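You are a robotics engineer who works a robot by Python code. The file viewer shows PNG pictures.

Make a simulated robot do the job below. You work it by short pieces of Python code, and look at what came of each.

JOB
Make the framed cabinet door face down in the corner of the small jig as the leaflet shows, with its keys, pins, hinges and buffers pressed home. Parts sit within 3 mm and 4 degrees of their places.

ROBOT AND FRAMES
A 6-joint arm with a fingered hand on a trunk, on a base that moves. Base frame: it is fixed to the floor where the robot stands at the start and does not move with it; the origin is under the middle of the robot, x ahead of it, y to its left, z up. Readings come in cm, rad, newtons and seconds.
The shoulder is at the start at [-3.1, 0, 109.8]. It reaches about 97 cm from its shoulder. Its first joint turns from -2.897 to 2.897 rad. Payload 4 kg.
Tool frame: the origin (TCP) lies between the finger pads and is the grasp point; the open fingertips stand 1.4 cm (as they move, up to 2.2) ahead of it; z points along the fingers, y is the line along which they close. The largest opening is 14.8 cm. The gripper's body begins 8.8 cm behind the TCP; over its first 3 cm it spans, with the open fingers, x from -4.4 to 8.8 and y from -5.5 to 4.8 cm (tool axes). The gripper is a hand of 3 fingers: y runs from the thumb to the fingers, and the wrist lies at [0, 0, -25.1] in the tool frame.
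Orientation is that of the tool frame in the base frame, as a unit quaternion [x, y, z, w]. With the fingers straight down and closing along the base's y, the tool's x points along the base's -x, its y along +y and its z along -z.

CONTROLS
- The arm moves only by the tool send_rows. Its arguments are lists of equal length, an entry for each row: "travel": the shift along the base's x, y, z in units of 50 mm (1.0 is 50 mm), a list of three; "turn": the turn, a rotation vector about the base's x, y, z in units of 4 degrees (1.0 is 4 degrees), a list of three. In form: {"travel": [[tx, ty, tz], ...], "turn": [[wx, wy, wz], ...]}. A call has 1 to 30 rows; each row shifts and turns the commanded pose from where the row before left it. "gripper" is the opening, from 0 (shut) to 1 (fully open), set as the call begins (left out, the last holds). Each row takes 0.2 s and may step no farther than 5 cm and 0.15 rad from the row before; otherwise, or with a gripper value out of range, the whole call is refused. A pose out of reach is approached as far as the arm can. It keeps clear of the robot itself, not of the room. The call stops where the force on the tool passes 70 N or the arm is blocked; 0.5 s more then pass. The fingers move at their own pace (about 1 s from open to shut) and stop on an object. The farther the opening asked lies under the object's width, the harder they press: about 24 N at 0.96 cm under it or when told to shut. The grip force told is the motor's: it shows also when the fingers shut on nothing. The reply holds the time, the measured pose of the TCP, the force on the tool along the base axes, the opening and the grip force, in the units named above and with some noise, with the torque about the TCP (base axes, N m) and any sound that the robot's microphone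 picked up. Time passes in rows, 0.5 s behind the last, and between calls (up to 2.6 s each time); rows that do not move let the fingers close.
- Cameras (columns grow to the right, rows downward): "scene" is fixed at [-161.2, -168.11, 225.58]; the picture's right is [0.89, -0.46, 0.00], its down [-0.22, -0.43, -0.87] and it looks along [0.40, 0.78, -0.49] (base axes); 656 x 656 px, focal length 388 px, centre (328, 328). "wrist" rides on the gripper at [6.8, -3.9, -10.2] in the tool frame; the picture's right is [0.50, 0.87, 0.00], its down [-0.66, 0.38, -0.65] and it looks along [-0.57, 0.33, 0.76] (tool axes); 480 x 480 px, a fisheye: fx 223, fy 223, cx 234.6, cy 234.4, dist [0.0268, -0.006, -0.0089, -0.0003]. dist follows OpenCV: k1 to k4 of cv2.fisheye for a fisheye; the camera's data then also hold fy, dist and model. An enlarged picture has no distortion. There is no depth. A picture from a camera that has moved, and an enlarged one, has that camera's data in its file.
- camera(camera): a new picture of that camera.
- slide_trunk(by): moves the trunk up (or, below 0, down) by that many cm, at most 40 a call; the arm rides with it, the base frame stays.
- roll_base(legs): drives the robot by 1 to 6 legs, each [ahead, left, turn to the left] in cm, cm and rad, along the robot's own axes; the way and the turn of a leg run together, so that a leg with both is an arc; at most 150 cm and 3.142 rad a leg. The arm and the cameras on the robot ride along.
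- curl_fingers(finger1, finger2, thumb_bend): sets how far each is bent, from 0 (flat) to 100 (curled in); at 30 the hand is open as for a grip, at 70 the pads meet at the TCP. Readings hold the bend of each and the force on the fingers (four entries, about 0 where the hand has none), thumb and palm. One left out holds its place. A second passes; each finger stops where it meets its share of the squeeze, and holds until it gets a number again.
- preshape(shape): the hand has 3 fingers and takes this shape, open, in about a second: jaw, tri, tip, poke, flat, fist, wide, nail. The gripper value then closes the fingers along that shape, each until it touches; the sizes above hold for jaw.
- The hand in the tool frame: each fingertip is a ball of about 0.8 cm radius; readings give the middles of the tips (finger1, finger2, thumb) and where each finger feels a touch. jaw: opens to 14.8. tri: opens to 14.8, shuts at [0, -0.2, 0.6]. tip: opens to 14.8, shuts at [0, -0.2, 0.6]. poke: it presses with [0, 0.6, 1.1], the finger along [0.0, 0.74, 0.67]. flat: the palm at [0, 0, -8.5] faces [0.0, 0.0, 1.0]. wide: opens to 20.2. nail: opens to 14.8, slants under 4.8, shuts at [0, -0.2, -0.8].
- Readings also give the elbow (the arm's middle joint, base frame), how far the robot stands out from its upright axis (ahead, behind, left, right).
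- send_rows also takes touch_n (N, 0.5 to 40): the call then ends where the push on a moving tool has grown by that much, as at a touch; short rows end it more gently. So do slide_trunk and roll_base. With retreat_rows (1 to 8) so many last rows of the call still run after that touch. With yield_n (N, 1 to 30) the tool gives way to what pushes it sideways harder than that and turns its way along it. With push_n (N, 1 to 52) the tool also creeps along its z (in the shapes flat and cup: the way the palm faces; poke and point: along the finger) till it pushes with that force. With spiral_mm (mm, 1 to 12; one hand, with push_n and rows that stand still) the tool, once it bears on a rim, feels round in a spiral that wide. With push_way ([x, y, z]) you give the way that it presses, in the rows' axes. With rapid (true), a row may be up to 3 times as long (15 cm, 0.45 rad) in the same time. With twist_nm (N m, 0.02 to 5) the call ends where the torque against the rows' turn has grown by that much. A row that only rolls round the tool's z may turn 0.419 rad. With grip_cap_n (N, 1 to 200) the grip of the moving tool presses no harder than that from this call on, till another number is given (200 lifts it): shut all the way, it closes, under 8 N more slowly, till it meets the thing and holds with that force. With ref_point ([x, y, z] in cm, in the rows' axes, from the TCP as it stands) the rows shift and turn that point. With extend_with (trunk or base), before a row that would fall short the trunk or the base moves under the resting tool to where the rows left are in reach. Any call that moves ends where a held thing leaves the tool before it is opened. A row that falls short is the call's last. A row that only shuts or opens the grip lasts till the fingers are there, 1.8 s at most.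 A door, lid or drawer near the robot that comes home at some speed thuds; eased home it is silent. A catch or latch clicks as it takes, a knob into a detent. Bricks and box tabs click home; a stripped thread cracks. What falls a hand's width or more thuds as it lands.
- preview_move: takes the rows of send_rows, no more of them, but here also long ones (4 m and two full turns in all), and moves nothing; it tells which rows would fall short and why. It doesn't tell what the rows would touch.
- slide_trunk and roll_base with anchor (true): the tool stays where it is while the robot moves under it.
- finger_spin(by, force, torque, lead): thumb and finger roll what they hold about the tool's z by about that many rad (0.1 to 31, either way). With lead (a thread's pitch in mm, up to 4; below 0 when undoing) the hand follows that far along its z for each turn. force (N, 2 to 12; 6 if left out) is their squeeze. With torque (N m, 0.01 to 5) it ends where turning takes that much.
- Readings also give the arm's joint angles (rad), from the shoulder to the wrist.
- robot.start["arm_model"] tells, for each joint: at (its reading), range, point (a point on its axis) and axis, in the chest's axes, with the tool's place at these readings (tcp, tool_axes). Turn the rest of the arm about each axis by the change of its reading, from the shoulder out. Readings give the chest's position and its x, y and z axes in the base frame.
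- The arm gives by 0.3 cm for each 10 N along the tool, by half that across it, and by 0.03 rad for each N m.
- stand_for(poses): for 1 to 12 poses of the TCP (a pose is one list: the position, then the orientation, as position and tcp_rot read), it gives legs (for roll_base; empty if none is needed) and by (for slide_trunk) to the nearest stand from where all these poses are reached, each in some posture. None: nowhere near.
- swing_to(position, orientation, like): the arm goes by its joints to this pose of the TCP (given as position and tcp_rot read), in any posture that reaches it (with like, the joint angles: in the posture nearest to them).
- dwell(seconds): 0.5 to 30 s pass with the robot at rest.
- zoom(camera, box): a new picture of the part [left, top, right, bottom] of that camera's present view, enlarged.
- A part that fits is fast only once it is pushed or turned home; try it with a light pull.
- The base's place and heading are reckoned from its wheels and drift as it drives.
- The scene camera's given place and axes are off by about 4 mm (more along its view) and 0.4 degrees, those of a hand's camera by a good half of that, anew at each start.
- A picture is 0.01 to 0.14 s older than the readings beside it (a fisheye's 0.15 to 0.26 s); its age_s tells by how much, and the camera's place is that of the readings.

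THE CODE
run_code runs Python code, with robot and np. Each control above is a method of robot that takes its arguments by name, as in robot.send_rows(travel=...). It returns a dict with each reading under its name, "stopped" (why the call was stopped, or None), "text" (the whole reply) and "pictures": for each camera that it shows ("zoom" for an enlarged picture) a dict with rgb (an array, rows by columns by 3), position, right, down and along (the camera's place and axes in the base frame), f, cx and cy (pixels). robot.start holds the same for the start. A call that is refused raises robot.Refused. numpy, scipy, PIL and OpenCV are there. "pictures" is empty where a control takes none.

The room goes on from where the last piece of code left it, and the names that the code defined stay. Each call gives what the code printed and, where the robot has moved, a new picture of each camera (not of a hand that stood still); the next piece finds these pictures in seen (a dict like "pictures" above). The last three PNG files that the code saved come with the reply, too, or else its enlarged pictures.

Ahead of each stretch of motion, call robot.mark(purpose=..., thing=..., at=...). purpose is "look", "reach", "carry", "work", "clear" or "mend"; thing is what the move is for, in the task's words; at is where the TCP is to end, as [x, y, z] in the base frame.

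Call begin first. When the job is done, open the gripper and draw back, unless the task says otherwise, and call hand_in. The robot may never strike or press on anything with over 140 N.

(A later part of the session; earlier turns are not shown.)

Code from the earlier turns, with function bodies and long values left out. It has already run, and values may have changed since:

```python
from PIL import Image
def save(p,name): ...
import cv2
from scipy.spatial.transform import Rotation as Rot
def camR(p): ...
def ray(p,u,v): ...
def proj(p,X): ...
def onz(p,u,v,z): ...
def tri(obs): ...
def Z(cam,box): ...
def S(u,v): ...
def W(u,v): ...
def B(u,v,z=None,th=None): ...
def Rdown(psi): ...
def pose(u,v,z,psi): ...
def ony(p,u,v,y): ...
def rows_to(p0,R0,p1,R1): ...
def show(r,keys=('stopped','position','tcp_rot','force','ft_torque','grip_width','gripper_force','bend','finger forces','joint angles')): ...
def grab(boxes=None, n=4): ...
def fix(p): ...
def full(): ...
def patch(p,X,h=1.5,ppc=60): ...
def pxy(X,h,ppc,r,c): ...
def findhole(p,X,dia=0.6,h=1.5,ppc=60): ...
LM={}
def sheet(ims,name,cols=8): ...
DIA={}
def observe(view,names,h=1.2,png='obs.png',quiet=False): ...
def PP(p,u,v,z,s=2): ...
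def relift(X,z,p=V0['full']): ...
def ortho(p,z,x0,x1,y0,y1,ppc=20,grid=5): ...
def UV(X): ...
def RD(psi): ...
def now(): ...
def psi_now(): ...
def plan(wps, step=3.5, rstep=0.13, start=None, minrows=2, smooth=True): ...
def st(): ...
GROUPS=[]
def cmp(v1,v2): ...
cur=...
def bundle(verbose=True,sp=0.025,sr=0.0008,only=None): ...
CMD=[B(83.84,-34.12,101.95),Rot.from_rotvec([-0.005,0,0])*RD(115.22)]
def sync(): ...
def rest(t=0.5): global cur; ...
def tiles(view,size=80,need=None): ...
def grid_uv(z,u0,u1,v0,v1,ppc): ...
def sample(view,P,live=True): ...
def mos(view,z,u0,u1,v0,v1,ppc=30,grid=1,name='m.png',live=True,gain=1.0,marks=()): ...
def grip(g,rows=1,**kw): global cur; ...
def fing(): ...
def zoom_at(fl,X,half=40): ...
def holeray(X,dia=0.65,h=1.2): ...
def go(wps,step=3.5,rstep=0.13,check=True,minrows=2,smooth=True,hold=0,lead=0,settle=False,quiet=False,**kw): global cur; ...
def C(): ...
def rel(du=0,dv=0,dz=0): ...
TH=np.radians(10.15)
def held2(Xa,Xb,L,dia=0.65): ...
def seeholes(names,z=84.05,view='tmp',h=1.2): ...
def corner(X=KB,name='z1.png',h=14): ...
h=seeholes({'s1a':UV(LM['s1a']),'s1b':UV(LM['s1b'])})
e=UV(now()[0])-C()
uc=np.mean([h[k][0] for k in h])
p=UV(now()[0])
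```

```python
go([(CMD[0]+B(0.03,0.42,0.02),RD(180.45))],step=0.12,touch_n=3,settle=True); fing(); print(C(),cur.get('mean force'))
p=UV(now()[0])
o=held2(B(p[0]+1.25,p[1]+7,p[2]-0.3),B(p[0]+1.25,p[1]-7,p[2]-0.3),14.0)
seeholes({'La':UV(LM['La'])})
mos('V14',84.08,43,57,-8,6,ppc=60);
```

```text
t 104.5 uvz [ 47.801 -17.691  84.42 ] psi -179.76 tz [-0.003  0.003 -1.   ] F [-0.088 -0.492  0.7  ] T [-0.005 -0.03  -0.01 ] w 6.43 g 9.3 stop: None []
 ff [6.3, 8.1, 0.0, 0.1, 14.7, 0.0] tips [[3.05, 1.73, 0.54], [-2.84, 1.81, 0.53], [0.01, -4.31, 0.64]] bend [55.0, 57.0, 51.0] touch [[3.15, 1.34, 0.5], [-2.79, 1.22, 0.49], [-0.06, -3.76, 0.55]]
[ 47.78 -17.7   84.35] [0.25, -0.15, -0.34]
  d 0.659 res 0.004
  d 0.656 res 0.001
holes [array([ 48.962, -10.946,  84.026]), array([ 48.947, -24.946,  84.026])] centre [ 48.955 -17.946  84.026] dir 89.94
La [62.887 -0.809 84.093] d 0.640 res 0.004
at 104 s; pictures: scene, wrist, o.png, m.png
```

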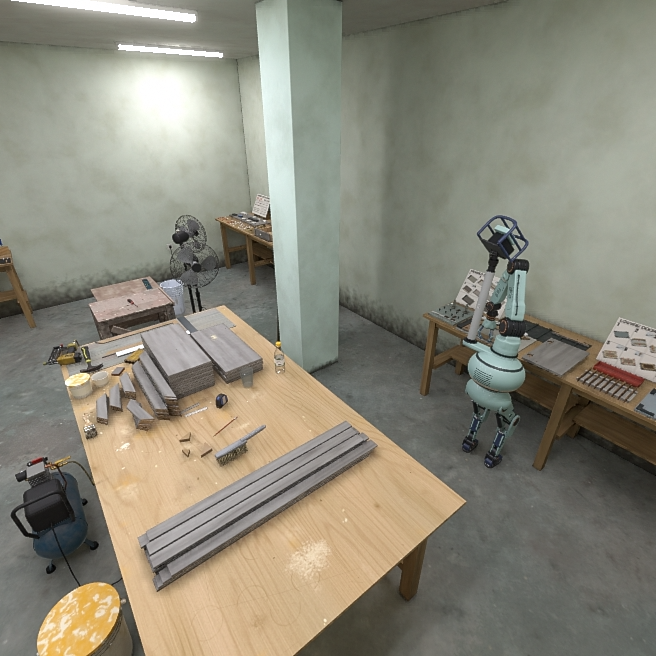

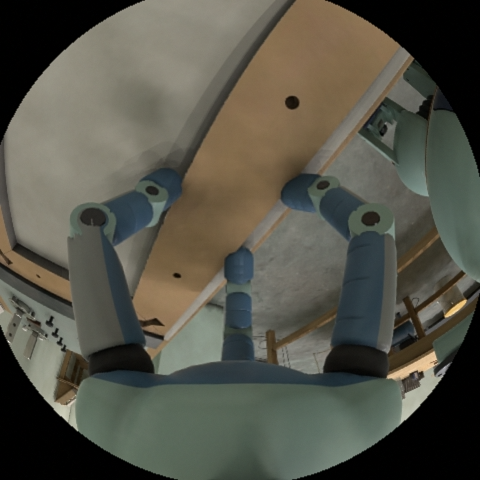

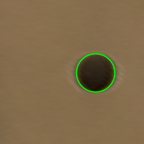

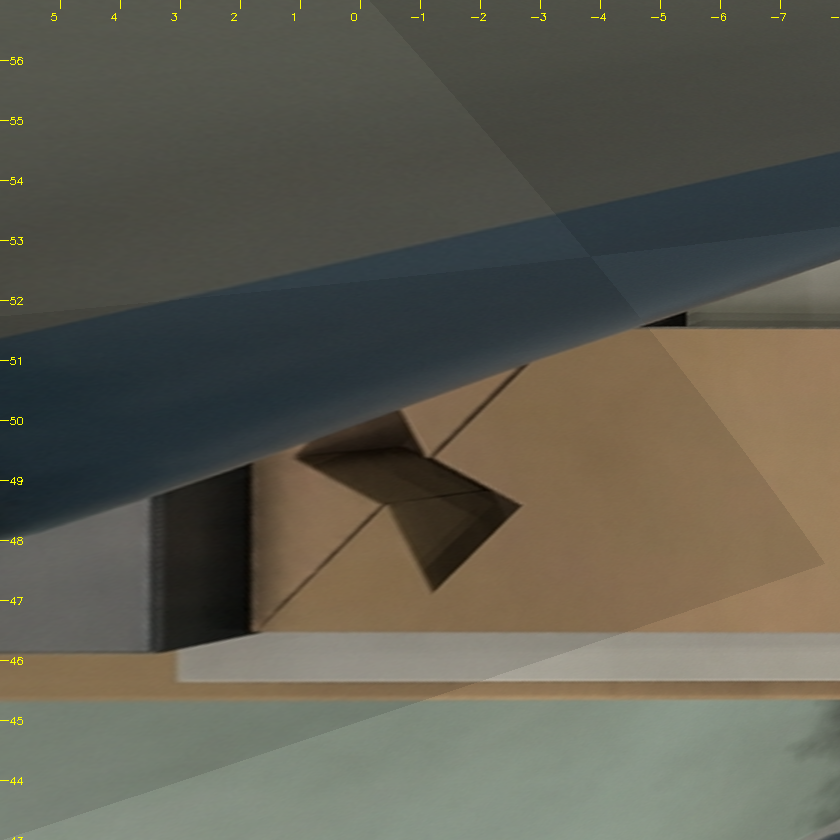

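```python
go([(CMD[0]+B(0.01,0.14,-0.12),RD(180.47))],step=0.1,touch_n=5); fing()
robot.mark(purpose='clear',thing='long frame strip',at=B(47.8,-17.6,87).tolist())
grip(0.57); rest()
p=UV(now()[0])
o=held2(B(p[0]+1.25,p[1]+7,p[2]-0.3),B(p[0]+1.25,p[1]-7,p[2]-0.3),14.0)
seeholes({'La':UV(LM['La'])})
mos('V15',84.08,43,57,-8,6,ppc=60);
```

```text
t 105.4 uvz [ 47.747 -17.65   84.24 ] psi -179.85 tz [ 0.002  0.004 -1.   ] F [-0.539 -2.443  2.8  ] T [ 0.014 -0.094 -0.03 ] w 6.44 g 10.2 stop: None []
 ff [6.5, 8.6, 0.0, 0.0, 14.1, 0.0] tips [[3.05, 1.73, 0.54], [-2.84, 1.81, 0.53], [0.01, -4.31, 0.64]] bend [55.0, 57.0, 51.0] touch [[3.07, 1.26, 0.53], [-2.77, 1.34, 0.45], [-0.04, -3.82, 0.61]]
t 107.3 uvz [ 47.745 -17.66   84.28 ] psi -179.92 tz [ 0. -0. -1.] F [ 0.306 -0.563  0.8  ] T [-0.059  0.011  0.01 ] w 8.45 g 0.1 stop: None []
 ff [0.8, 0.1, 0.0, 0.0, 0.0, 0.1] tips [[4.28, 2.48, 0.61], [-4.27, 2.59, 0.6], [-0.04, -4.97, 0.55]] bend [47.0, 47.0, 47.0]
  d 0.664 res 0.003
  d 0.664 res 0.002
holes [array([ 48.937, -10.625,  83.998]), array([ 48.932, -24.625,  83.998])] centre [ 48.934 -17.625  83.998] dir 89.98
La [62.812 -0.625 84.093] d 0.638 res 0.005
at 108 s; pictures: scene, wrist, o.png, m.png
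```

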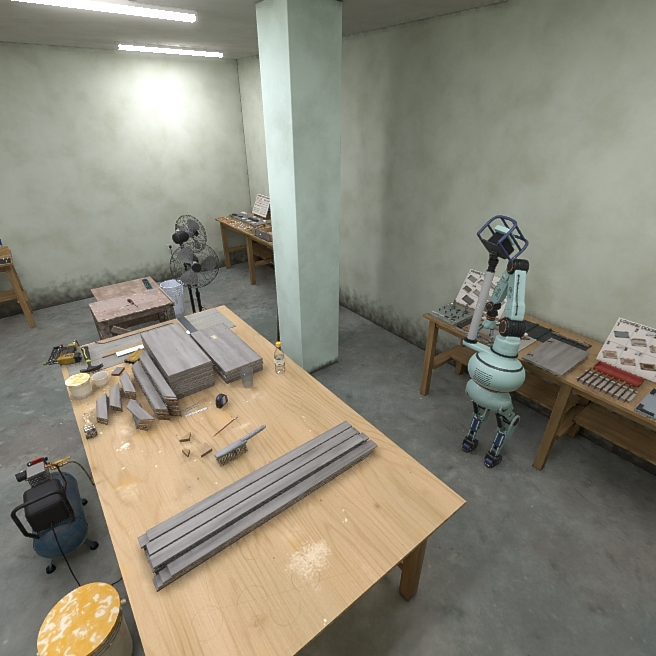

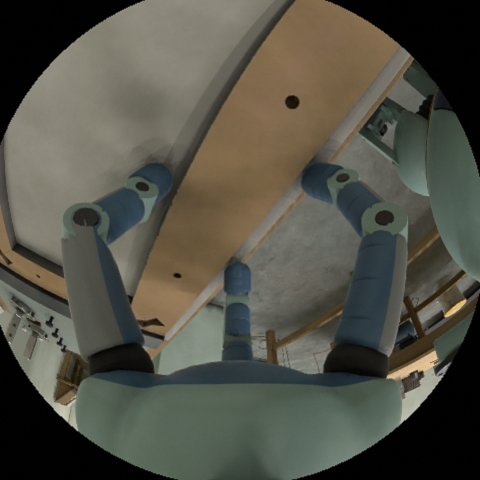

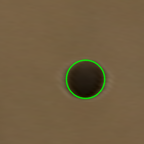

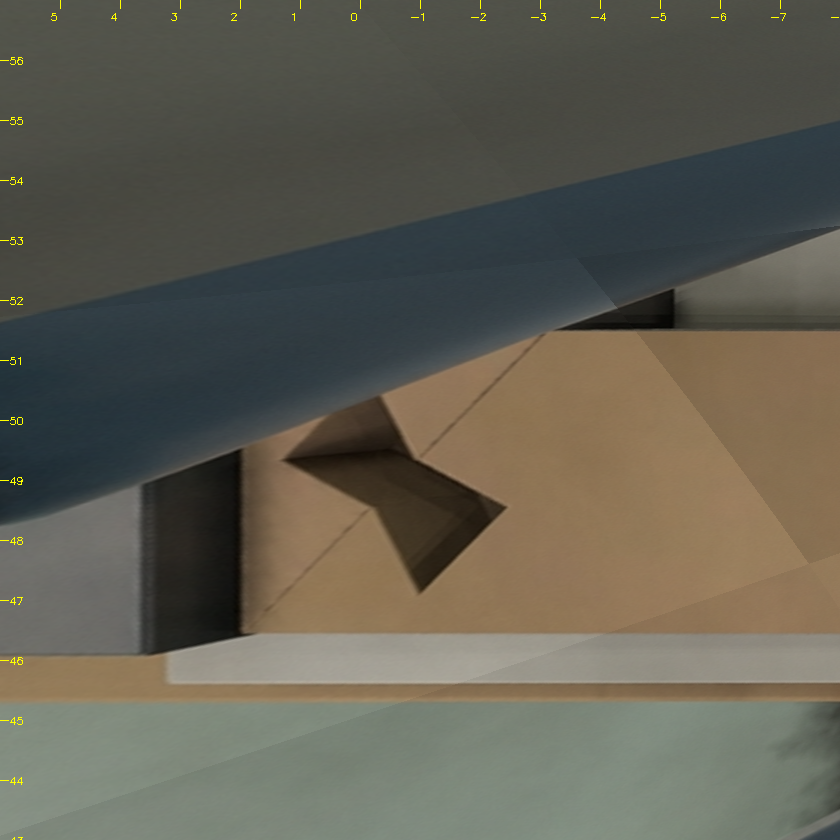

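```python
robot.mark(purpose='reach',thing='short frame strip',at=B(96.7,-54.6,84.7).tolist())
go([rel(0,0,2.2),(B(52,-22,93),RD(150)),(B(60,-30,99),RD(100))],step=3.0,settle=True)
LM['Fa']=B(48.93,-10.68,84.08); LM['Fb']=B(48.93,-24.68,84.08); GROUPS[3]=['La','Lb','Ba','Bb','Fa','Fb']
observe('V16',['fL','fR','La','Lb','Ba','Bb','Fa','Fb','s4a','p7','p8','p1','p6'],quiet=True); bundle(only=['fL','fR','La','Lb','Ba','Bb','Fa','Fb','s4a','s4b'])
mos('V16',84.08,43,77,-48,8,ppc=22);
```

```text
t 111.6 uvz [ 59.95  -29.893  98.94 ] psi 99.77 tz [ 0.     0.006 -1.   ] F [ 0.619 -0.517  0.7  ] T [ 0.018 -0.013 -0.03 ] w 8.45 g 0.0 stop: None []
dp [-0.161 -0.18  -0.147] +- [0.035 0.165 0.19 ] dr deg [-0.116 -0.207  0.149] +- [0.037 0.044 0.047] rms 0.0073
Ba 2 [ 69.002 -10.679  84.083] sd [0.024 0.04  0.252]
Bb 2 [ 69.018 -24.667  84.081] sd [0.03  0.031 0.251]
Fa 1 [ 48.943 -10.737  84.082] sd [0.038 0.054 0.252]
Fb 1 [ 48.945 -24.733  84.082] sd [0.04  0.044 0.252]
La 3 [62.968 -0.419 84.074] sd [0.025 0.037 0.251]
Lb 2 [54.948 -0.465 84.092] sd [0.034 0.048 0.252]
fL 5 [73.561 -2.678 84.682] sd [0.021 0.023 0.25 ]
fR 8 [ 73.58  -29.695  84.671] sd [0.03  0.029 0.25 ]
s4a 4 [ 95.697 -50.692  84.449] sd [0.054 0.045 0.25 ]
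s4b 3 [ 95.706 -58.69   84.448] sd [0.061 0.052 0.25 ]
V0 [-0.01   0.118  0.048] [0.078 0.035 0.067]
V1 [-0.237 -0.539  0.073] [-0.254  0.305  0.648]
V10 [0.008 0.054 0.042] [ 0.049  0.01  -0.055]
V12 [-0.004  0.008 -0.007] [-0.022 -0.042  0.034]
V16 [-0.025 -0.006 -0.004] [ 0.011  0.048 -0.033]
V2c [ 0.067 -0.003 -0.045] [-0.028 -0.096  0.006]
V3 [-0.015 -0.061  0.014] [-0.007  0.053  0.022]
V4 [-0.007 -0.002  0.032] [ 0.     0.038 -0.014]
V5 [-0.021  0.006 -0.017] [-0.007  0.06   0.019]
V6 [-0.01  -0.    -0.014] [-0.026  0.01   0.02 ]
V9 [ 0.009 -0.005 -0.007] [-0.     0.026 -0.017]
at 112 s; pictures: scene, wrist, obs.png, m.png
```

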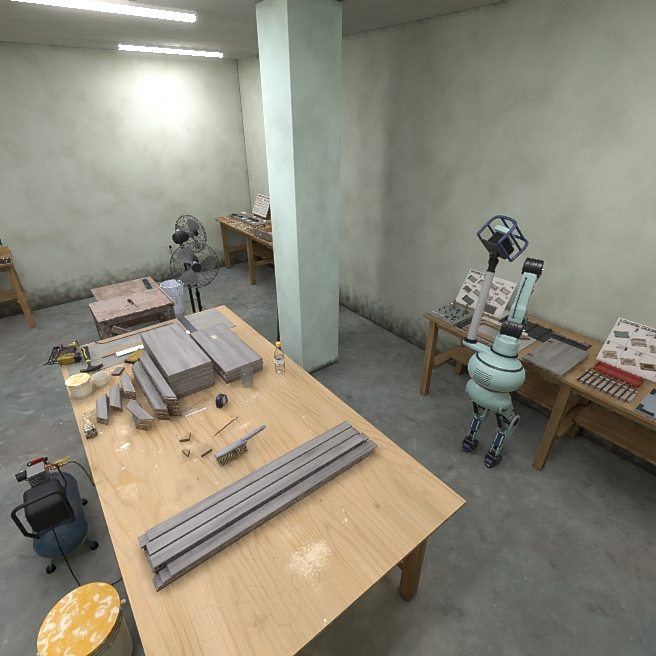

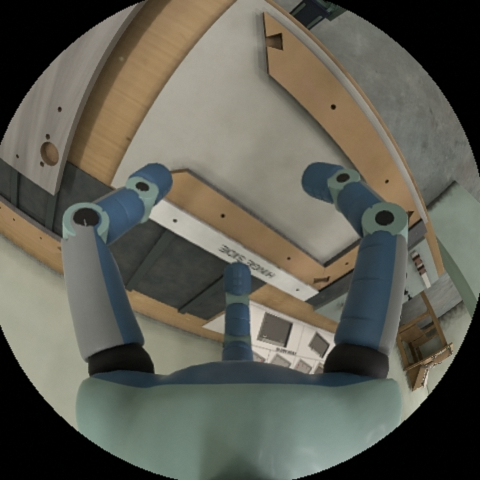

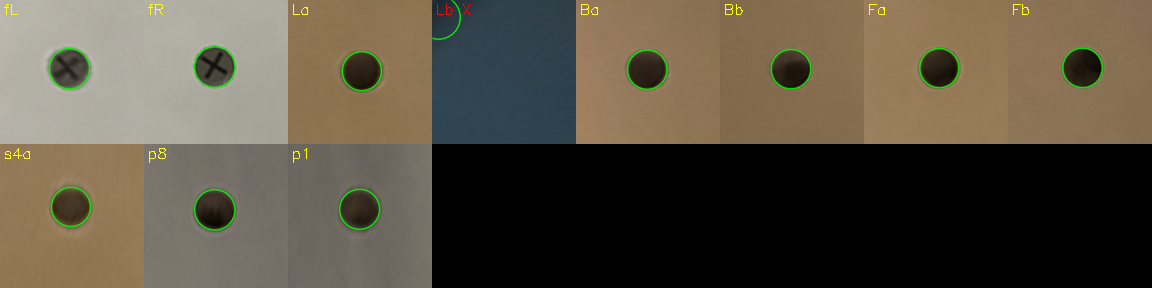

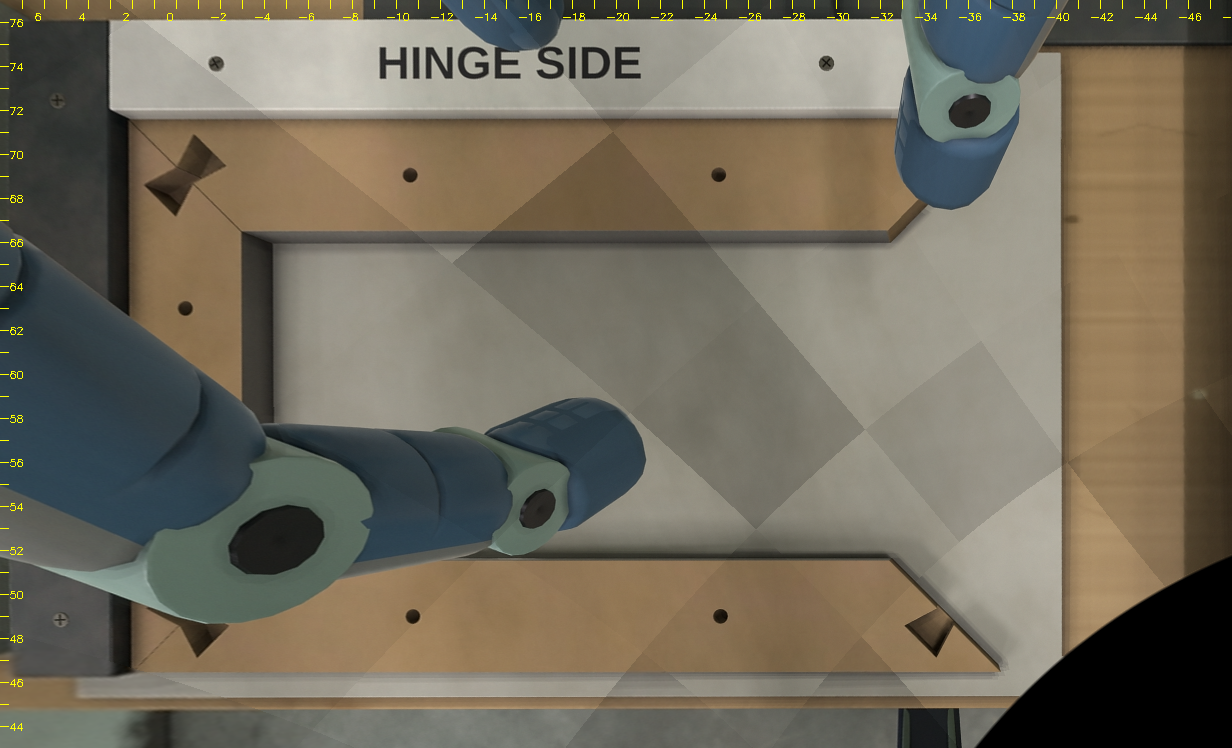

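```python
go([(B(80,-46,96),RD(42)),(B(96.7,-54.7,87.0),RD(0))],settle=True)
observe('V17',['s4a','s4b','p1','p2','b1'],quiet=True)
h=seeholes({'s4a':UV(LM['s4a']),'s4b':UV(LM['s4b'])})
e=UV(now()[0])-C(); print('err',e)
uc=np.mean([h[k][0] for k in h])
go([(B(uc+1.15-e[0],-54.7,84.72-e[2]),RD(0))],step=0.6,touch_n=4); fing()
```

```text
t 115.7 uvz [ 96.597 -54.729  86.91 ] psi -0.33 tz [-0.003  0.    -1.   ] F [ 0.682 -0.732 -0.5  ] T [0.002 0.01  0.   ] w 8.45 g 0.1 stop: None []
s4a [ 95.682 -50.527  84.449] d 0.659 res 0.004 
s4b [ 95.684 -58.525  84.448] d 0.661 res 0.002 
err [-0.103 -0.029 -0.09 ]
t 117.2 uvz [ 96.791 -54.612  84.77 ] psi -0.33 tz [-0.003  0.    -1.   ] F [ 0.654 -0.32   0.1  ] T [-0.03  -0.056  0.01 ] w 8.45 g 0.0 stop: None []
 ff [0.2, 0.1, 0.0, 0.1, 0.0, 0.0] tips [[4.28, 2.48, 0.61], [-4.33, 2.44, 0.56], [-0.04, -4.97, 0.55]] bend [47.0, 47.0, 47.0] touch None
at 117 s; pictures: scene, wrist, obs.png, o.png
```

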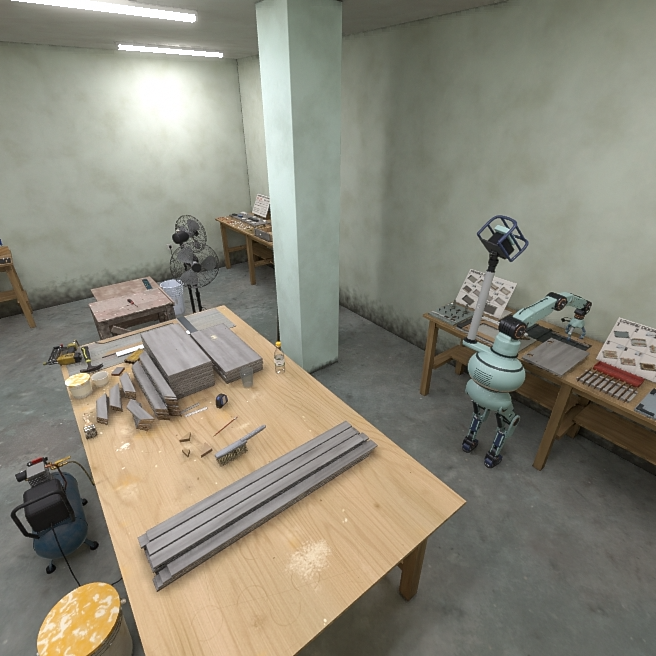

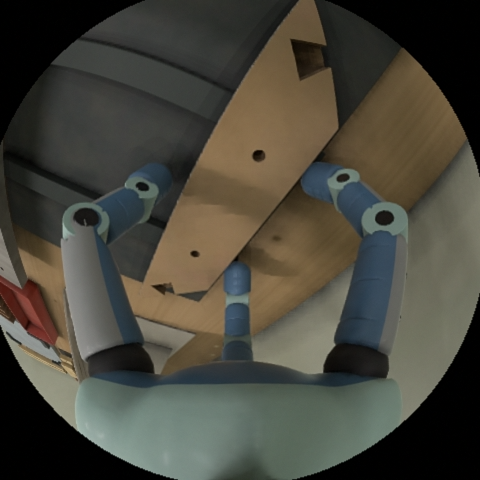

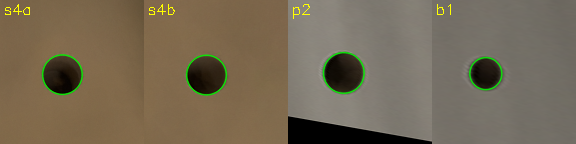

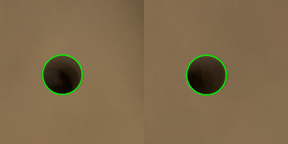

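```python
grip(0.0,rows=6,grip_cap_n=10)
robot.mark(purpose='carry',thing='short frame strip',at=B(59,-33.7,84.4).tolist())
go([rel(-0.3,0,2.8)],step=1.3,quiet=True); fing()
go([(B(90,-51,91),RD(12)),(B(68,-38,90.5),RD(70)),(B(59,-34.4,86.3),RD(90))],step=3.2,settle=True); fing()
p=UV(now()[0])
o=held2(B(p[0]+4,p[1]-1.25,p[2]-0.3),B(p[0]-4,p[1]-1.25,p[2]-0.3),8.0)
seeholes({k:UV(LM[k]) for k in ('Ba','Bb','Fa','Fb','fR')})
```

```text
t 119.5 uvz [ 96.799 -54.623  84.81 ] psi -0.25 tz [-0.003  0.    -1.   ] F [0.035 0.197 1.1  ] T [0.   0.   0.03] w 6.23 g 10.5 stop: None []
 ff [6.9, 7.0, 0.0, 0.0, 13.5, 0.0] tips [[2.82, 1.88, 0.54], [-2.77, 1.87, 0.47], [-0.01, -4.26, 0.61]] bend [57.0, 56.0, 51.0]
 ff [6.1, 6.3, 0.0, 0.0, 12.3, 0.1] tips [[2.51, 1.84, 0.47], [-2.5, 1.88, 0.4], [-0.03, -4.18, 0.61]] bend [58.0, 58.0, 52.0] touch [[2.51, 1.38, 0.42], [-2.48, 1.4, 0.47], [-0.01, -3.63, 0.61]]
t 125.1 uvz [ 58.923 -34.158  86.21 ] psi 89.61 tz [-0.004  0.004 -1.   ] F [-0.187 -0.475 -1.   ] T [0.019 0.047 0.   ] w 6.15 g 10.3 stop: None []
 ff [7.1, 6.7, 0.0, 0.0, 13.9, 0.0] tips [[2.52, 1.77, 0.38], [-2.59, 1.78, 0.34], [0.04, -4.29, 0.65]] bend [58.0, 58.0, 51.0] touch [[2.61, 1.27, 0.39], [-2.49, 1.32, 0.39], [0.02, -3.76, 0.63]]
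  d 0.658 res 0.004
  d 0.665 res 0.001
holes [array([ 62.713, -35.706,  85.881]), array([ 54.714, -35.628,  85.881])] centre [ 58.714 -35.667  85.881] dir -0.56
Ba [ 69.621 -11.295  84.083] d 0.751 res 0.093 BAD
Bb [ 68.86  -24.754  84.081] d 0.655 res 0.003 
Fa [ 48.852 -10.774  84.082] d 0.650 res 0.004 
Fb [ 48.857 -24.788  84.082] d 0.663 res 0.002 
fR [ 73.412 -29.759  84.671] d 0.679 res 0.002
at 125 s; pictures: scene, wrist, o.png
```

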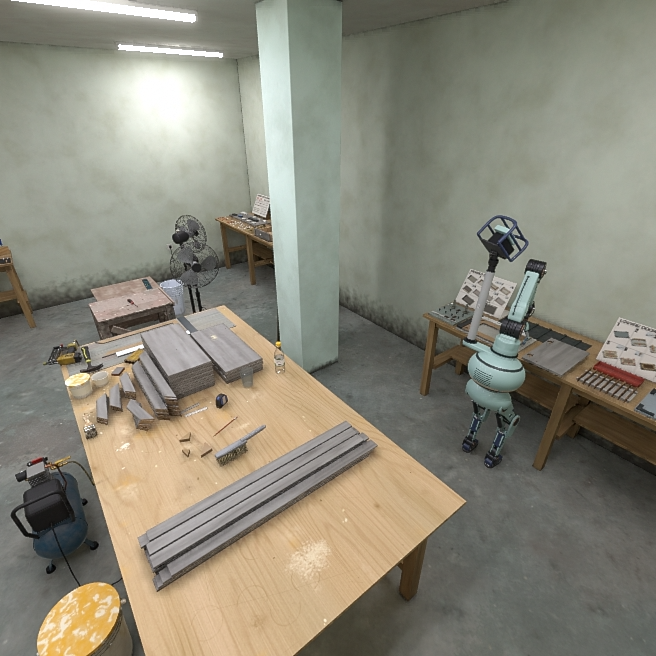

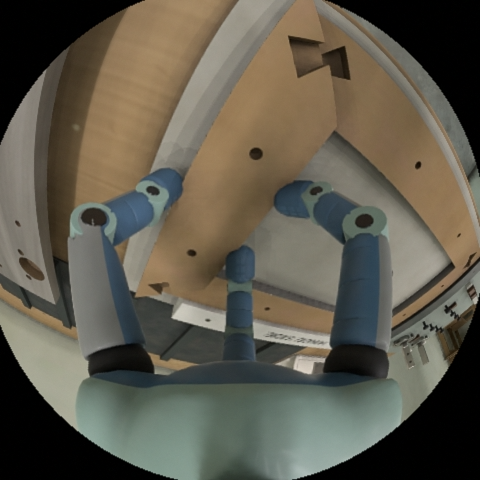

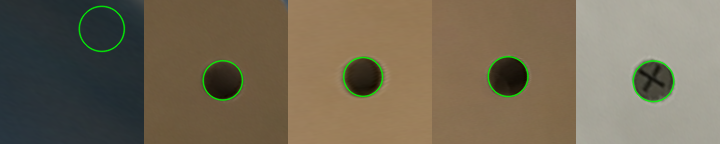

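```python
go([(CMD[0]+B(0.15,0.2,-1.2),RD(90.65))],step=0.8,quiet=True)
go([rel(0,0,-1.1)],step=0.2,touch_n=2.5,settle=True); fing(); print(C(),cur.get('mean force'))
def meas_right(view):
    p=UV(now()[0])
    h=seeholes({'Ra':(p[0]+4,p[1]-1.4,84.08),'Rb':(p[0]-4,p[1]-1.4,84.08),**{k:UV(LM[k]) for k in ('Bb','Fa','Fb','fR')}})
    a=mos(view,84.08,63,74,-40,-29,ppc=60,name=None); b=mos(view,84.08,44,55,-40,-29,ppc=60,name=None)
    Image.fromarray(np.hstack([a,b])).save('m.png'); return h
h=meas_right('V18')
```

```text
t 128.3 uvz [ 59.167 -34.1    84.37 ] psi 90.63 tz [ 0.002 -0.    -1.   ] F [0.812 0.566 1.3  ] T [-0.079  0.014  0.04 ] w 6.15 g 10.2 stop: stopped in row 7: the force on the tool changed by as much as was asked; the commanded pose now lies on the row's line, as far along as the tool got []
 ff [7.4, 6.8, 0.0, 0.0, 13.9, 0.0] tips [[2.52, 1.77, 0.38], [-2.59, 1.78, 0.34], [0.04, -4.29, 0.65]] bend [58.0, 58.0, 51.0] touch [[2.56, 1.29, 0.38], [-2.64, 1.27, 0.46], [-0.06, -3.74, 0.55]]
[ 59.15 -34.2   84.37] [0.42, 0.06, 0.81]
Ra [ 63.012 -35.354  84.08 ] d 0.664 res 0.002 
Rb [ 54.978 -35.429  84.08 ] d 0.665 res 0.001 
Bb [ 69.024 -24.624  84.081] d 0.655 res 0.006 
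Fa [ 48.862 -10.674  84.082] d 0.639 res 0.009 
Fb [ 48.864 -24.698  84.082] d 0.657 res 0.003 
fR [ 73.672 -29.638  84.671] d 0.690 res 0.007
at 128 s; pictures: scene, wrist, o.png, m.png
```

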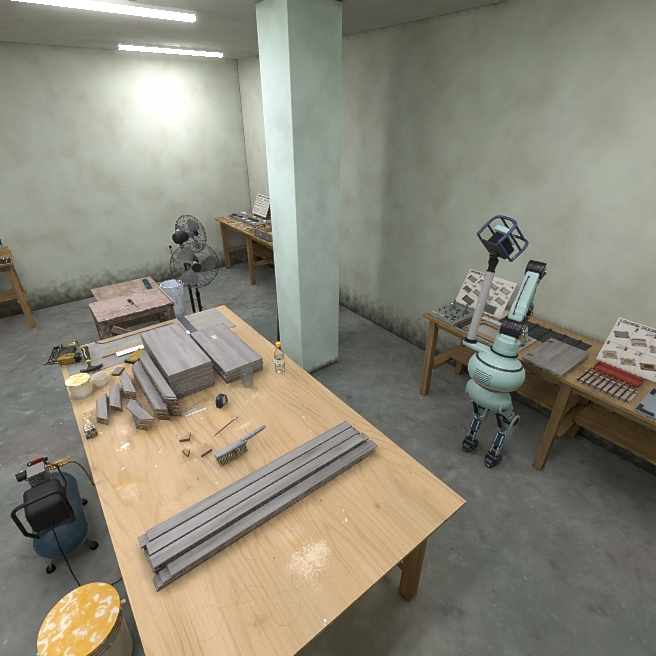

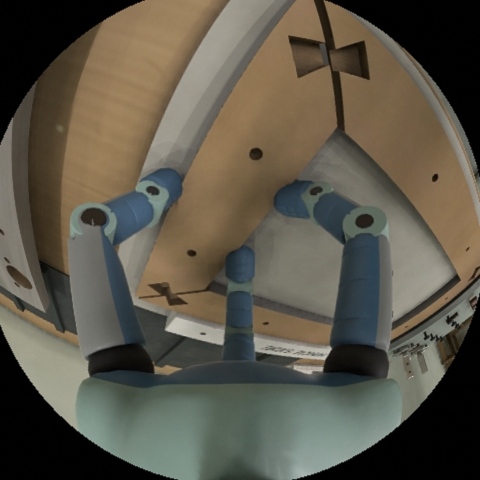

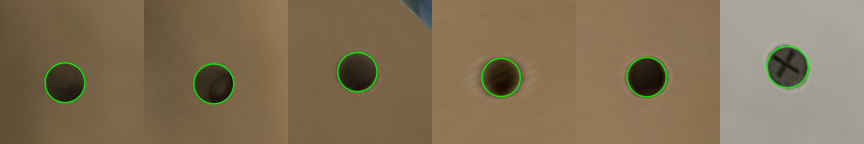

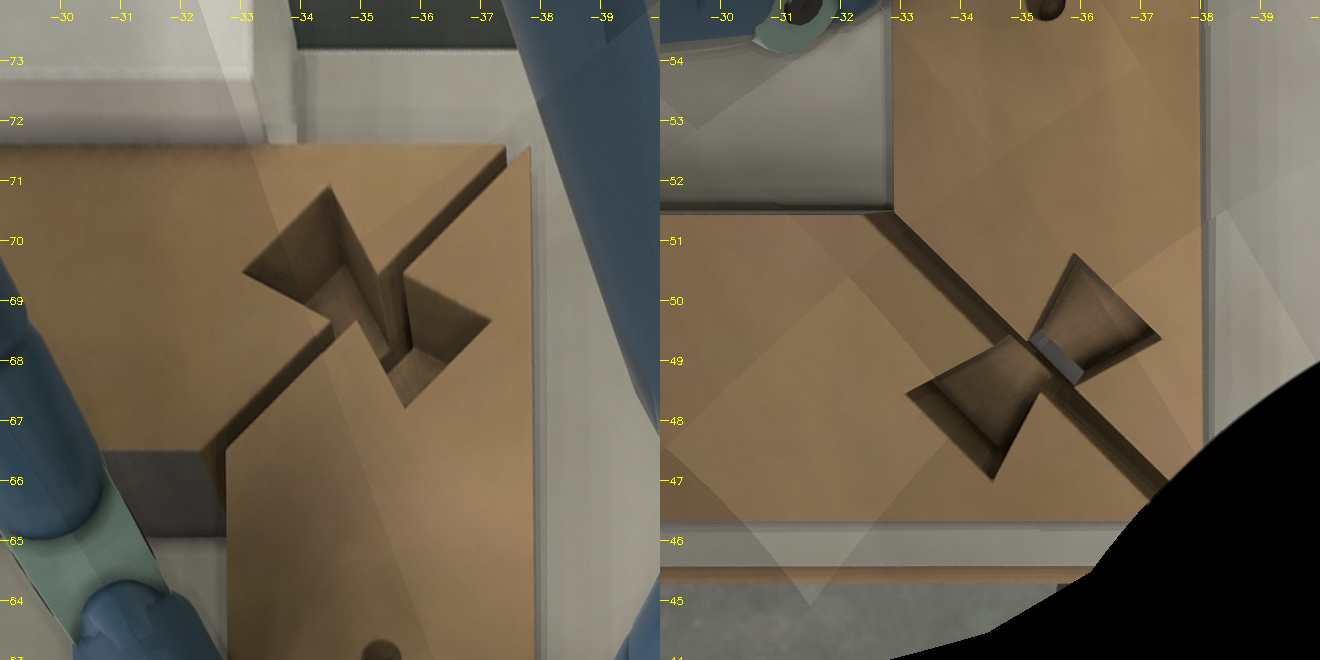

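```python
go([(CMD[0]+B(-0.03,0.52,0.0),RD(90.35))],step=0.14,touch_n=3,settle=True); fing(); print(C(),cur.get('mean force'))
h=meas_right('V19')
```

```text
t 130.5 uvz [ 58.944 -33.644  84.45 ] psi 90.18 tz [-0.002  0.002 -1.   ] F [ 0.362 -1.385 -1.5  ] T [0.012 0.008 0.04 ] w 6.03 g 10.5 stop: None []
 ff [5.1, 5.0, 0.0, 0.1, 11.3, 0.1] tips [[2.37, 1.89, 0.4], [-2.49, 1.87, 0.44], [0.04, -4.29, 0.65]] bend [58.0, 58.0, 51.0] touch [[2.38, 1.28, 0.4], [-2.46, 1.33, 0.4], [0.01, -3.69, 0.68]]
[ 59.12 -33.68  84.37] [0.95, -1.02, -0.92]
Ra [ 62.944 -34.971  84.08 ] d 0.663 res 0.002 
Rb [ 54.948 -35.018  84.08 ] d 0.661 res 0.001 
Bb [ 68.994 -24.798  84.081] d 0.655 res 0.003 
Fa [ 48.916 -10.855  84.082] d 0.652 res 0.004 
Fb [ 48.907 -24.851  84.082] d 0.651 res 0.003 
fR [ 73.571 -29.8    84.671] d 0.682 res 0.004
at 130 s; pictures: scene, wrist, o.png, m.png
```

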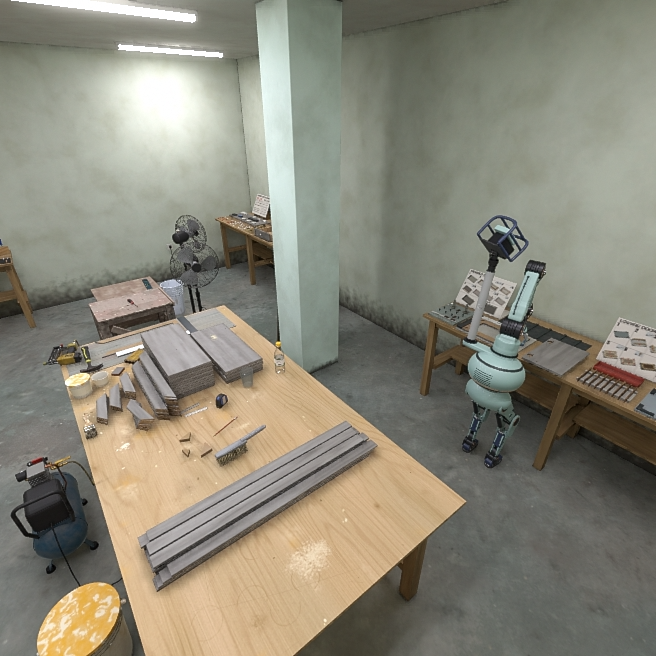

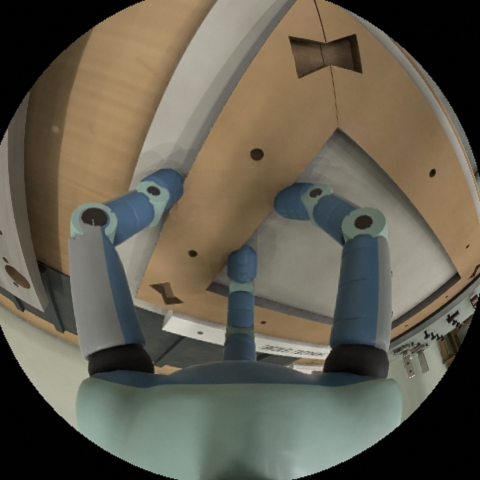

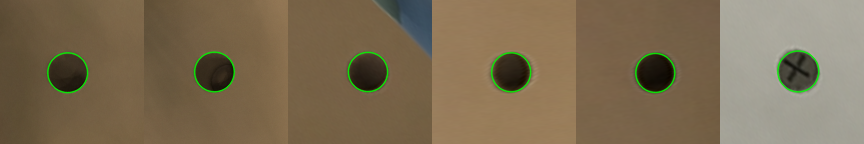

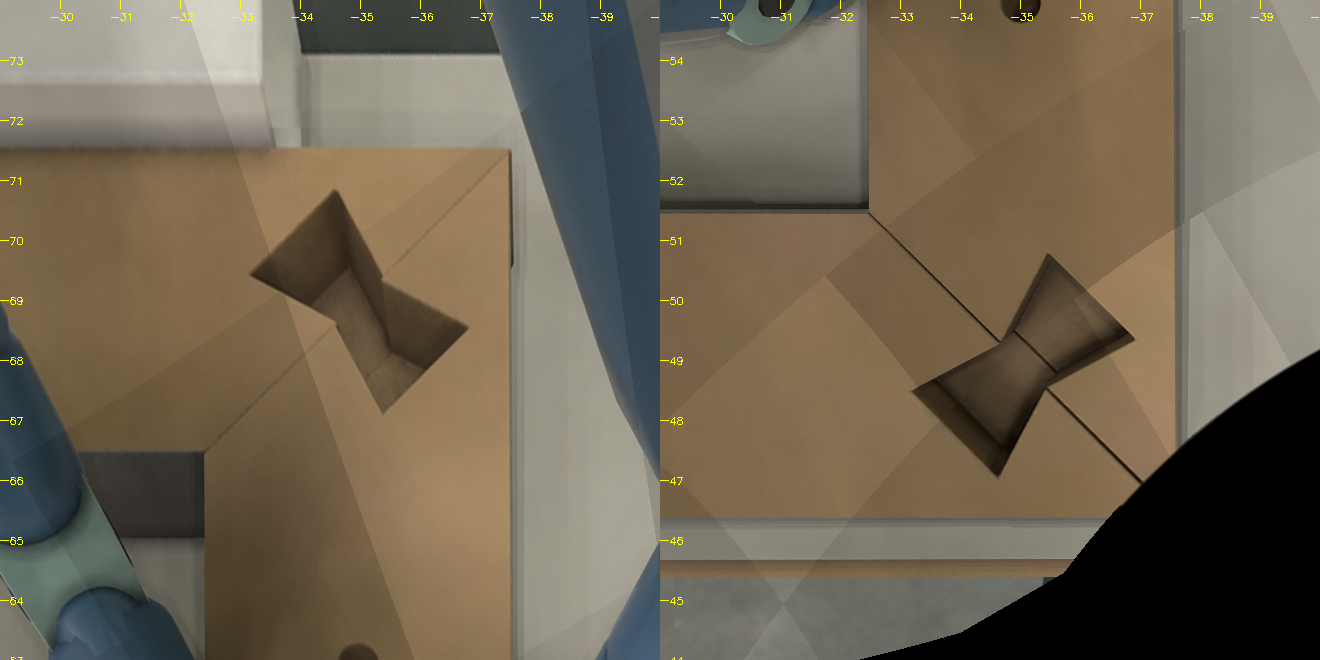

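```python
go([(CMD[0]+B(0,0.0,-0.13),RD(90.3))],step=0.1,quiet=True)
robot.mark(purpose='clear',thing='short frame strip',at=B(59,-33.7,87).tolist())
grip(0.57)
go([rel(0,0,2.5)],step=1.3,settle=True)
h=meas_right('V20')
```

```text
t 132.6 uvz [ 59.148 -33.579  84.36 ] psi 90.18 tz [ 0.     0.002 -1.   ] F [-0.893 -0.45   1.6  ] T [ 0.038 -0.017  0.04 ] w 8.43 g 0.0 stop: None []
 ff [0.3, 1.2, 0.0, 0.0, 0.0, 0.0] tips [[4.22, 2.55, 0.6], [-4.29, 2.53, 0.66], [0.04, -4.98, 0.63]] bend [48.0, 47.0, 47.0]
t 134.0 uvz [ 59.144 -33.487  86.75 ] psi 90.18 tz [ 0.     0.002 -1.   ] F [ 0.545  0.207 -0.2  ] T [-0.012 -0.008  0.01 ] w 8.44 g 0.1 stop: None []
Ra [ 62.669 -34.949  84.08 ] d 0.653 res 0.002 
Rb [ 54.769 -34.965  84.08 ] d 0.652 res 0.001 
Bb [ 68.676 -24.876  84.081] d 0.647 res 0.003 
Fa [ 48.773 -11.036  84.082] d 0.646 res 0.006 
Fb [ 48.754 -24.896  84.082] d 0.656 res 0.003 
fR [ 73.198 -29.841  84.671] d 0.673 res 0.003
at 134 s; pictures: scene, wrist, o.png, m.png
```

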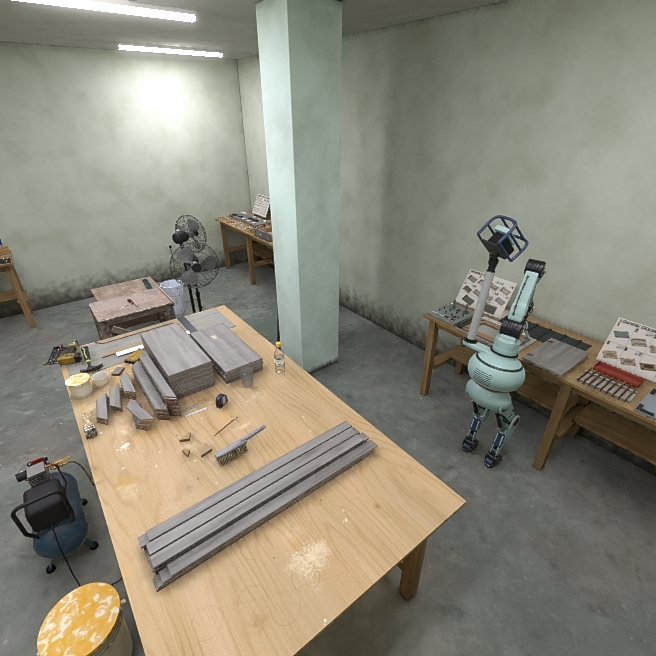

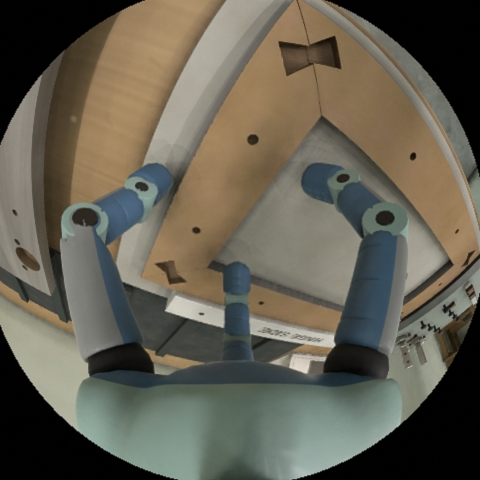

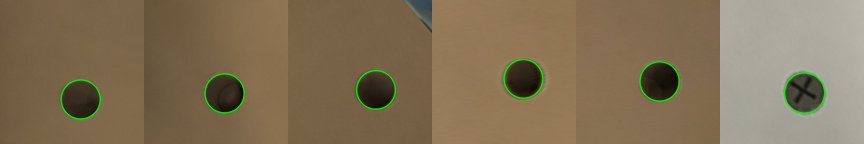

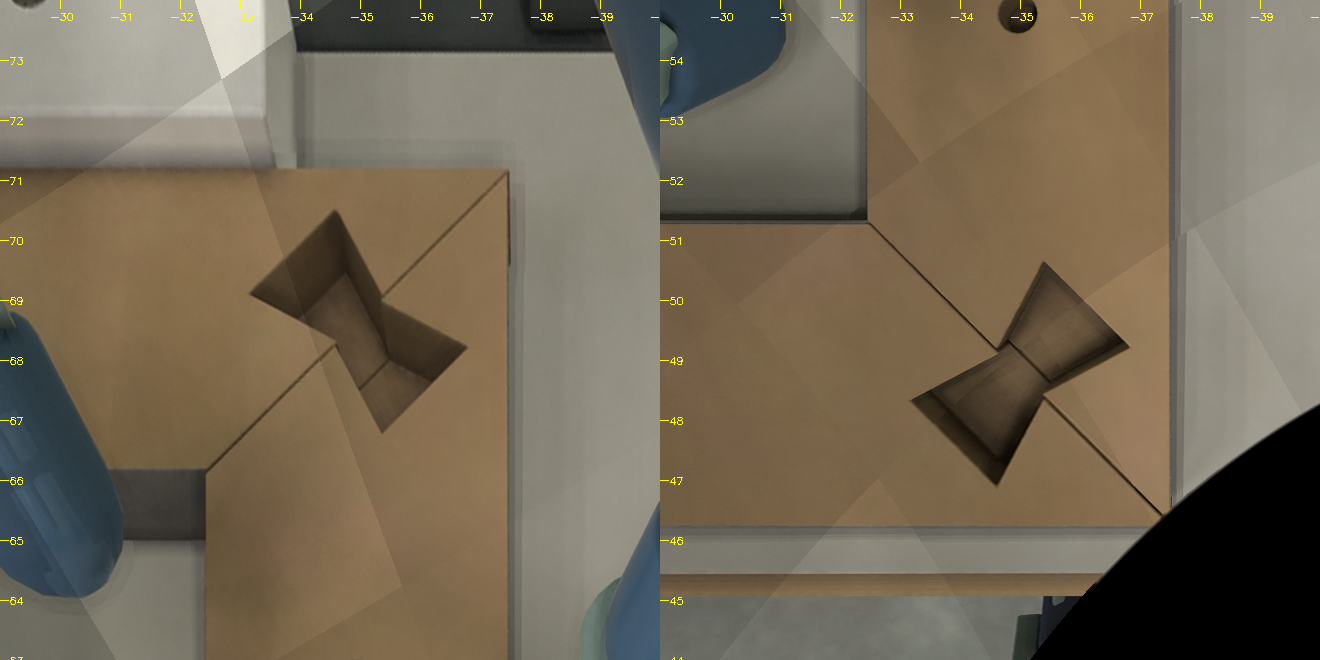

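```python
JL={k:UV(LM[k]) for k in LM}
JL.update(La=np.array([62.97,-0.43,84.08]),Lb=np.array([54.97,-0.45,84.08]),Ba=np.array([69.0,-10.68,84.08]),Bb=np.array([69.01,-24.68,84.08]),Fa=np.array([48.94,-10.73,84.08]),Fb=np.array([48.94,-24.73,84.08]),Ra=np.array([62.98,-34.87,84.08]),Rb=np.array([54.98,-34.91,84.08]))
for k in ['p%d'%i for i in range(1,9)]+['b1','b2']: print(k,JL[k])
ORG=np.zeros(3)
def B(u,v,z=None):
    return np.array([u*np.cos(TH)-v*np.sin(TH),u*np.sin(TH)+v*np.cos(TH),z])
def UVd(X): return np.array([X[0]*np.cos(TH)+X[1]*np.sin(TH),-X[0]*np.sin(TH)+X[1]*np.cos(TH),X[2]])
def P(u,v=None,z=None):
    if v is None: u,v,z=u
    return ORG+B(u,v,z)
def UV(X): return UVd(np.array(X,float)-ORG)
def st():
    p,R=now(); z=R.as_matrix()[:,2]
    print('t',cur['time_s'],'uvz',UV(p),'psi %.2f'%psi_now(),'tz',UVd(z),'F',UVd(np.array(cur.get('mean force',cur['force']))),'T',UVd(np.array(cur['ft_torque'])),'w',cur['grip_width'],'g',cur['gripper_force'],'stop:',cur['stopped'], [l for l in (cur['text']+'\n'+cur.get('text0','')).split('\n') if any(w in l for w in('sound','heard','click','thud','micro'))])
def grid_uv(z,u0,u1,v0,v1,ppc):
    us=u1-(np.arange(int(round((u1-u0)*ppc)))+.5)/ppc; vs=v1-(np.arange(int(round((v1-v0)*ppc)))+.5)/ppc
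    U,V=np.meshgrid(us,vs,indexing='ij')
    return ORG+np.stack([U*np.cos(TH)-V*np.sin(TH),U*np.sin(TH)+V*np.cos(TH),np.full_like(U,z)],-1)
def drive(legs):
    global cur
    x,y,h=cur['robot x, y, heading']; p0,R0=now()
    cur=robot.roll_base(legs=legs); stp=cur['stopped']; rest()
    p1,R1=now(); D=R1*R0.inv(); yaw=Rot.from_rotvec([0,0,D.as_rotvec()[2]])
    CMD[0]=p1+yaw.apply(CMD[0]-p0); CMD[1]=yaw*CMD[1]
    print('base',UV(list(cur['robot x, y, heading'][:2])+[0]),np.degrees(cur['robot x, y, heading'][2]-TH),stp); st()
robot.mark(purpose='reach',thing='keys',at=P(50,14,85).tolist())
go([(P(59.6,-33.5,91),RD(90)),(P(63,-32,99),RD(90))],step=3.0)
drive([[-13.0,40.0,0.0]])
```

```text
p1 [ 77.246 -56.22   86.527]
p2 [ 77.257 -64.229  86.526]
p3 [ 67.    -70.308  86.525]
p4 [ 52.99  -70.327  86.528]
p5 [ 42.738 -64.318  86.526]
p6 [ 42.709 -56.28   86.526]
p7 [ 52.962 -50.187  86.526]
p8 [ 66.983 -50.176  86.526]
b1 [ 77.21  -70.635  86.528]
b2 [ 42.784 -70.692  86.526]
t 135.5 uvz [ 62.842 -31.843  99.13 ] psi 90.18 tz [-0.002  0.    -1.   ] F [ 0.278 -0.151  0.3  ] T [-0.004 -0.02  -0.02 ] w 8.44 g 0.1 stop: None []
base [18.05  -2.002  0.   ] 0.3924234304071472 None
t 140.0 uvz [50.     8.441 99.   ] psi 89.14 tz [-0.    -0.002 -1.   ] F [ 0.033  0.411 -0.06 ] T [ 0.026 -0.025 -0.02 ] w 8.44 g 0.1 stop: None []
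at 140 s; pictures: scene, wrist
```

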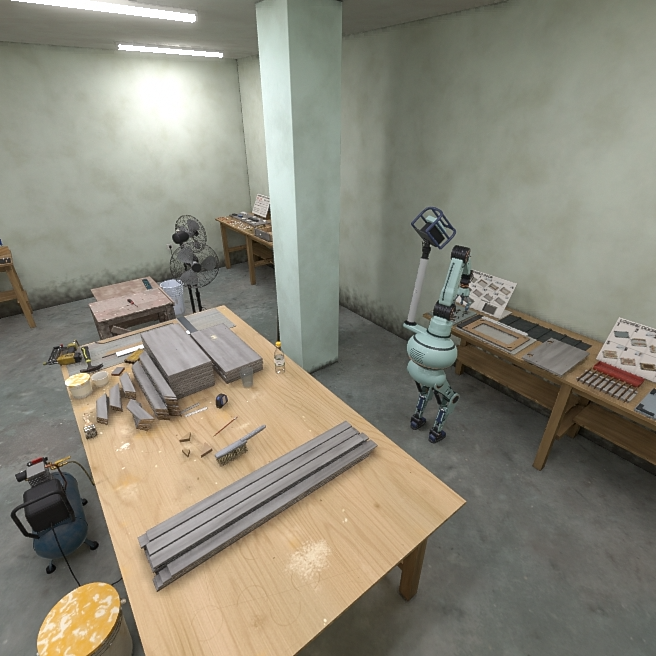

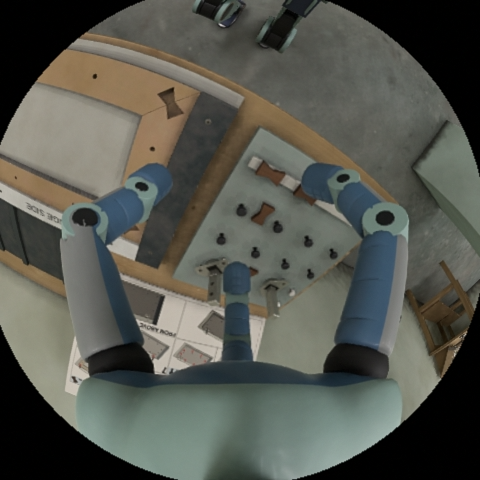

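```python
def detect(names,h=1.2,J=None,png='o.png',verbose=True):
    J=J or JL; fl=full(); out={}; ims=[]
    for n in names:
        X=P(J[n]); zz=zoom_at(fl,X)
        if zz is None: continue
        dia=DIA.get(n,0.66); p=fix(zz); Xn,d,res,im=findhole(p,X,dia,h); good=res<0.012 and abs(d/dia-1)<0.12
        cv2.putText(im,n,(3,14),0,0.5,(255,255,0) if good else (255,0,0),1); ims.append(im)
        if good:
            out[n]=dict(X=Xn,o=p['position'],z=zz)
            if verbose: print(' ',n,'off',(UV(Xn)-J[n])[:2],'d %.3f'%d)
    if png: sheet(ims,png)
    return out
def register(names,h=2.0):
    global TH,ORG
    d=detect(names,h); a=np.array([JL[n][:2] for n in d]); b=np.array([d[n]['X'][:2] for n in d])
    A=a-a.mean(0);Bq=b-b.mean(0); th=np.arctan2((A[:,0]*Bq[:,1]-A[:,1]*Bq[:,0]).sum(),(A*Bq).sum()); TH=th
    Rm=np.array([[np.cos(th),-np.sin(th)],[np.sin(th),np.cos(th)]]); ORG=np.r_[b.mean(0)-Rm@a.mean(0),0]
    print('TH',np.degrees(TH),'ORG',ORG,'res',np.abs(a@Rm.T+ORG[:2]-b).max(),'scale',np.sqrt((Bq**2).sum()/(A**2).sum()))
DIA.update(b1=0.54,b2=0.54,fL=0.69,fR=0.69)
register(['La','Lb','Ba','Bb','Fa','Fb','fL','fR'])
mos('V21',84.5,44,80,-4,42,ppc=28);
```

```text
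Lb off [0.218 0.186] d 0.661
  Bb off [0.225 0.208] d 0.622
  Fa off [0.178 0.205] d 0.654
  fL off [0.233 0.164] d 0.673
TH 10.122096608468963 ORG [0.176 0.256 0.   ] res 0.03602533425728893 scale 1.0003127114012995
at 140 s; pictures: o.png, m.png
```

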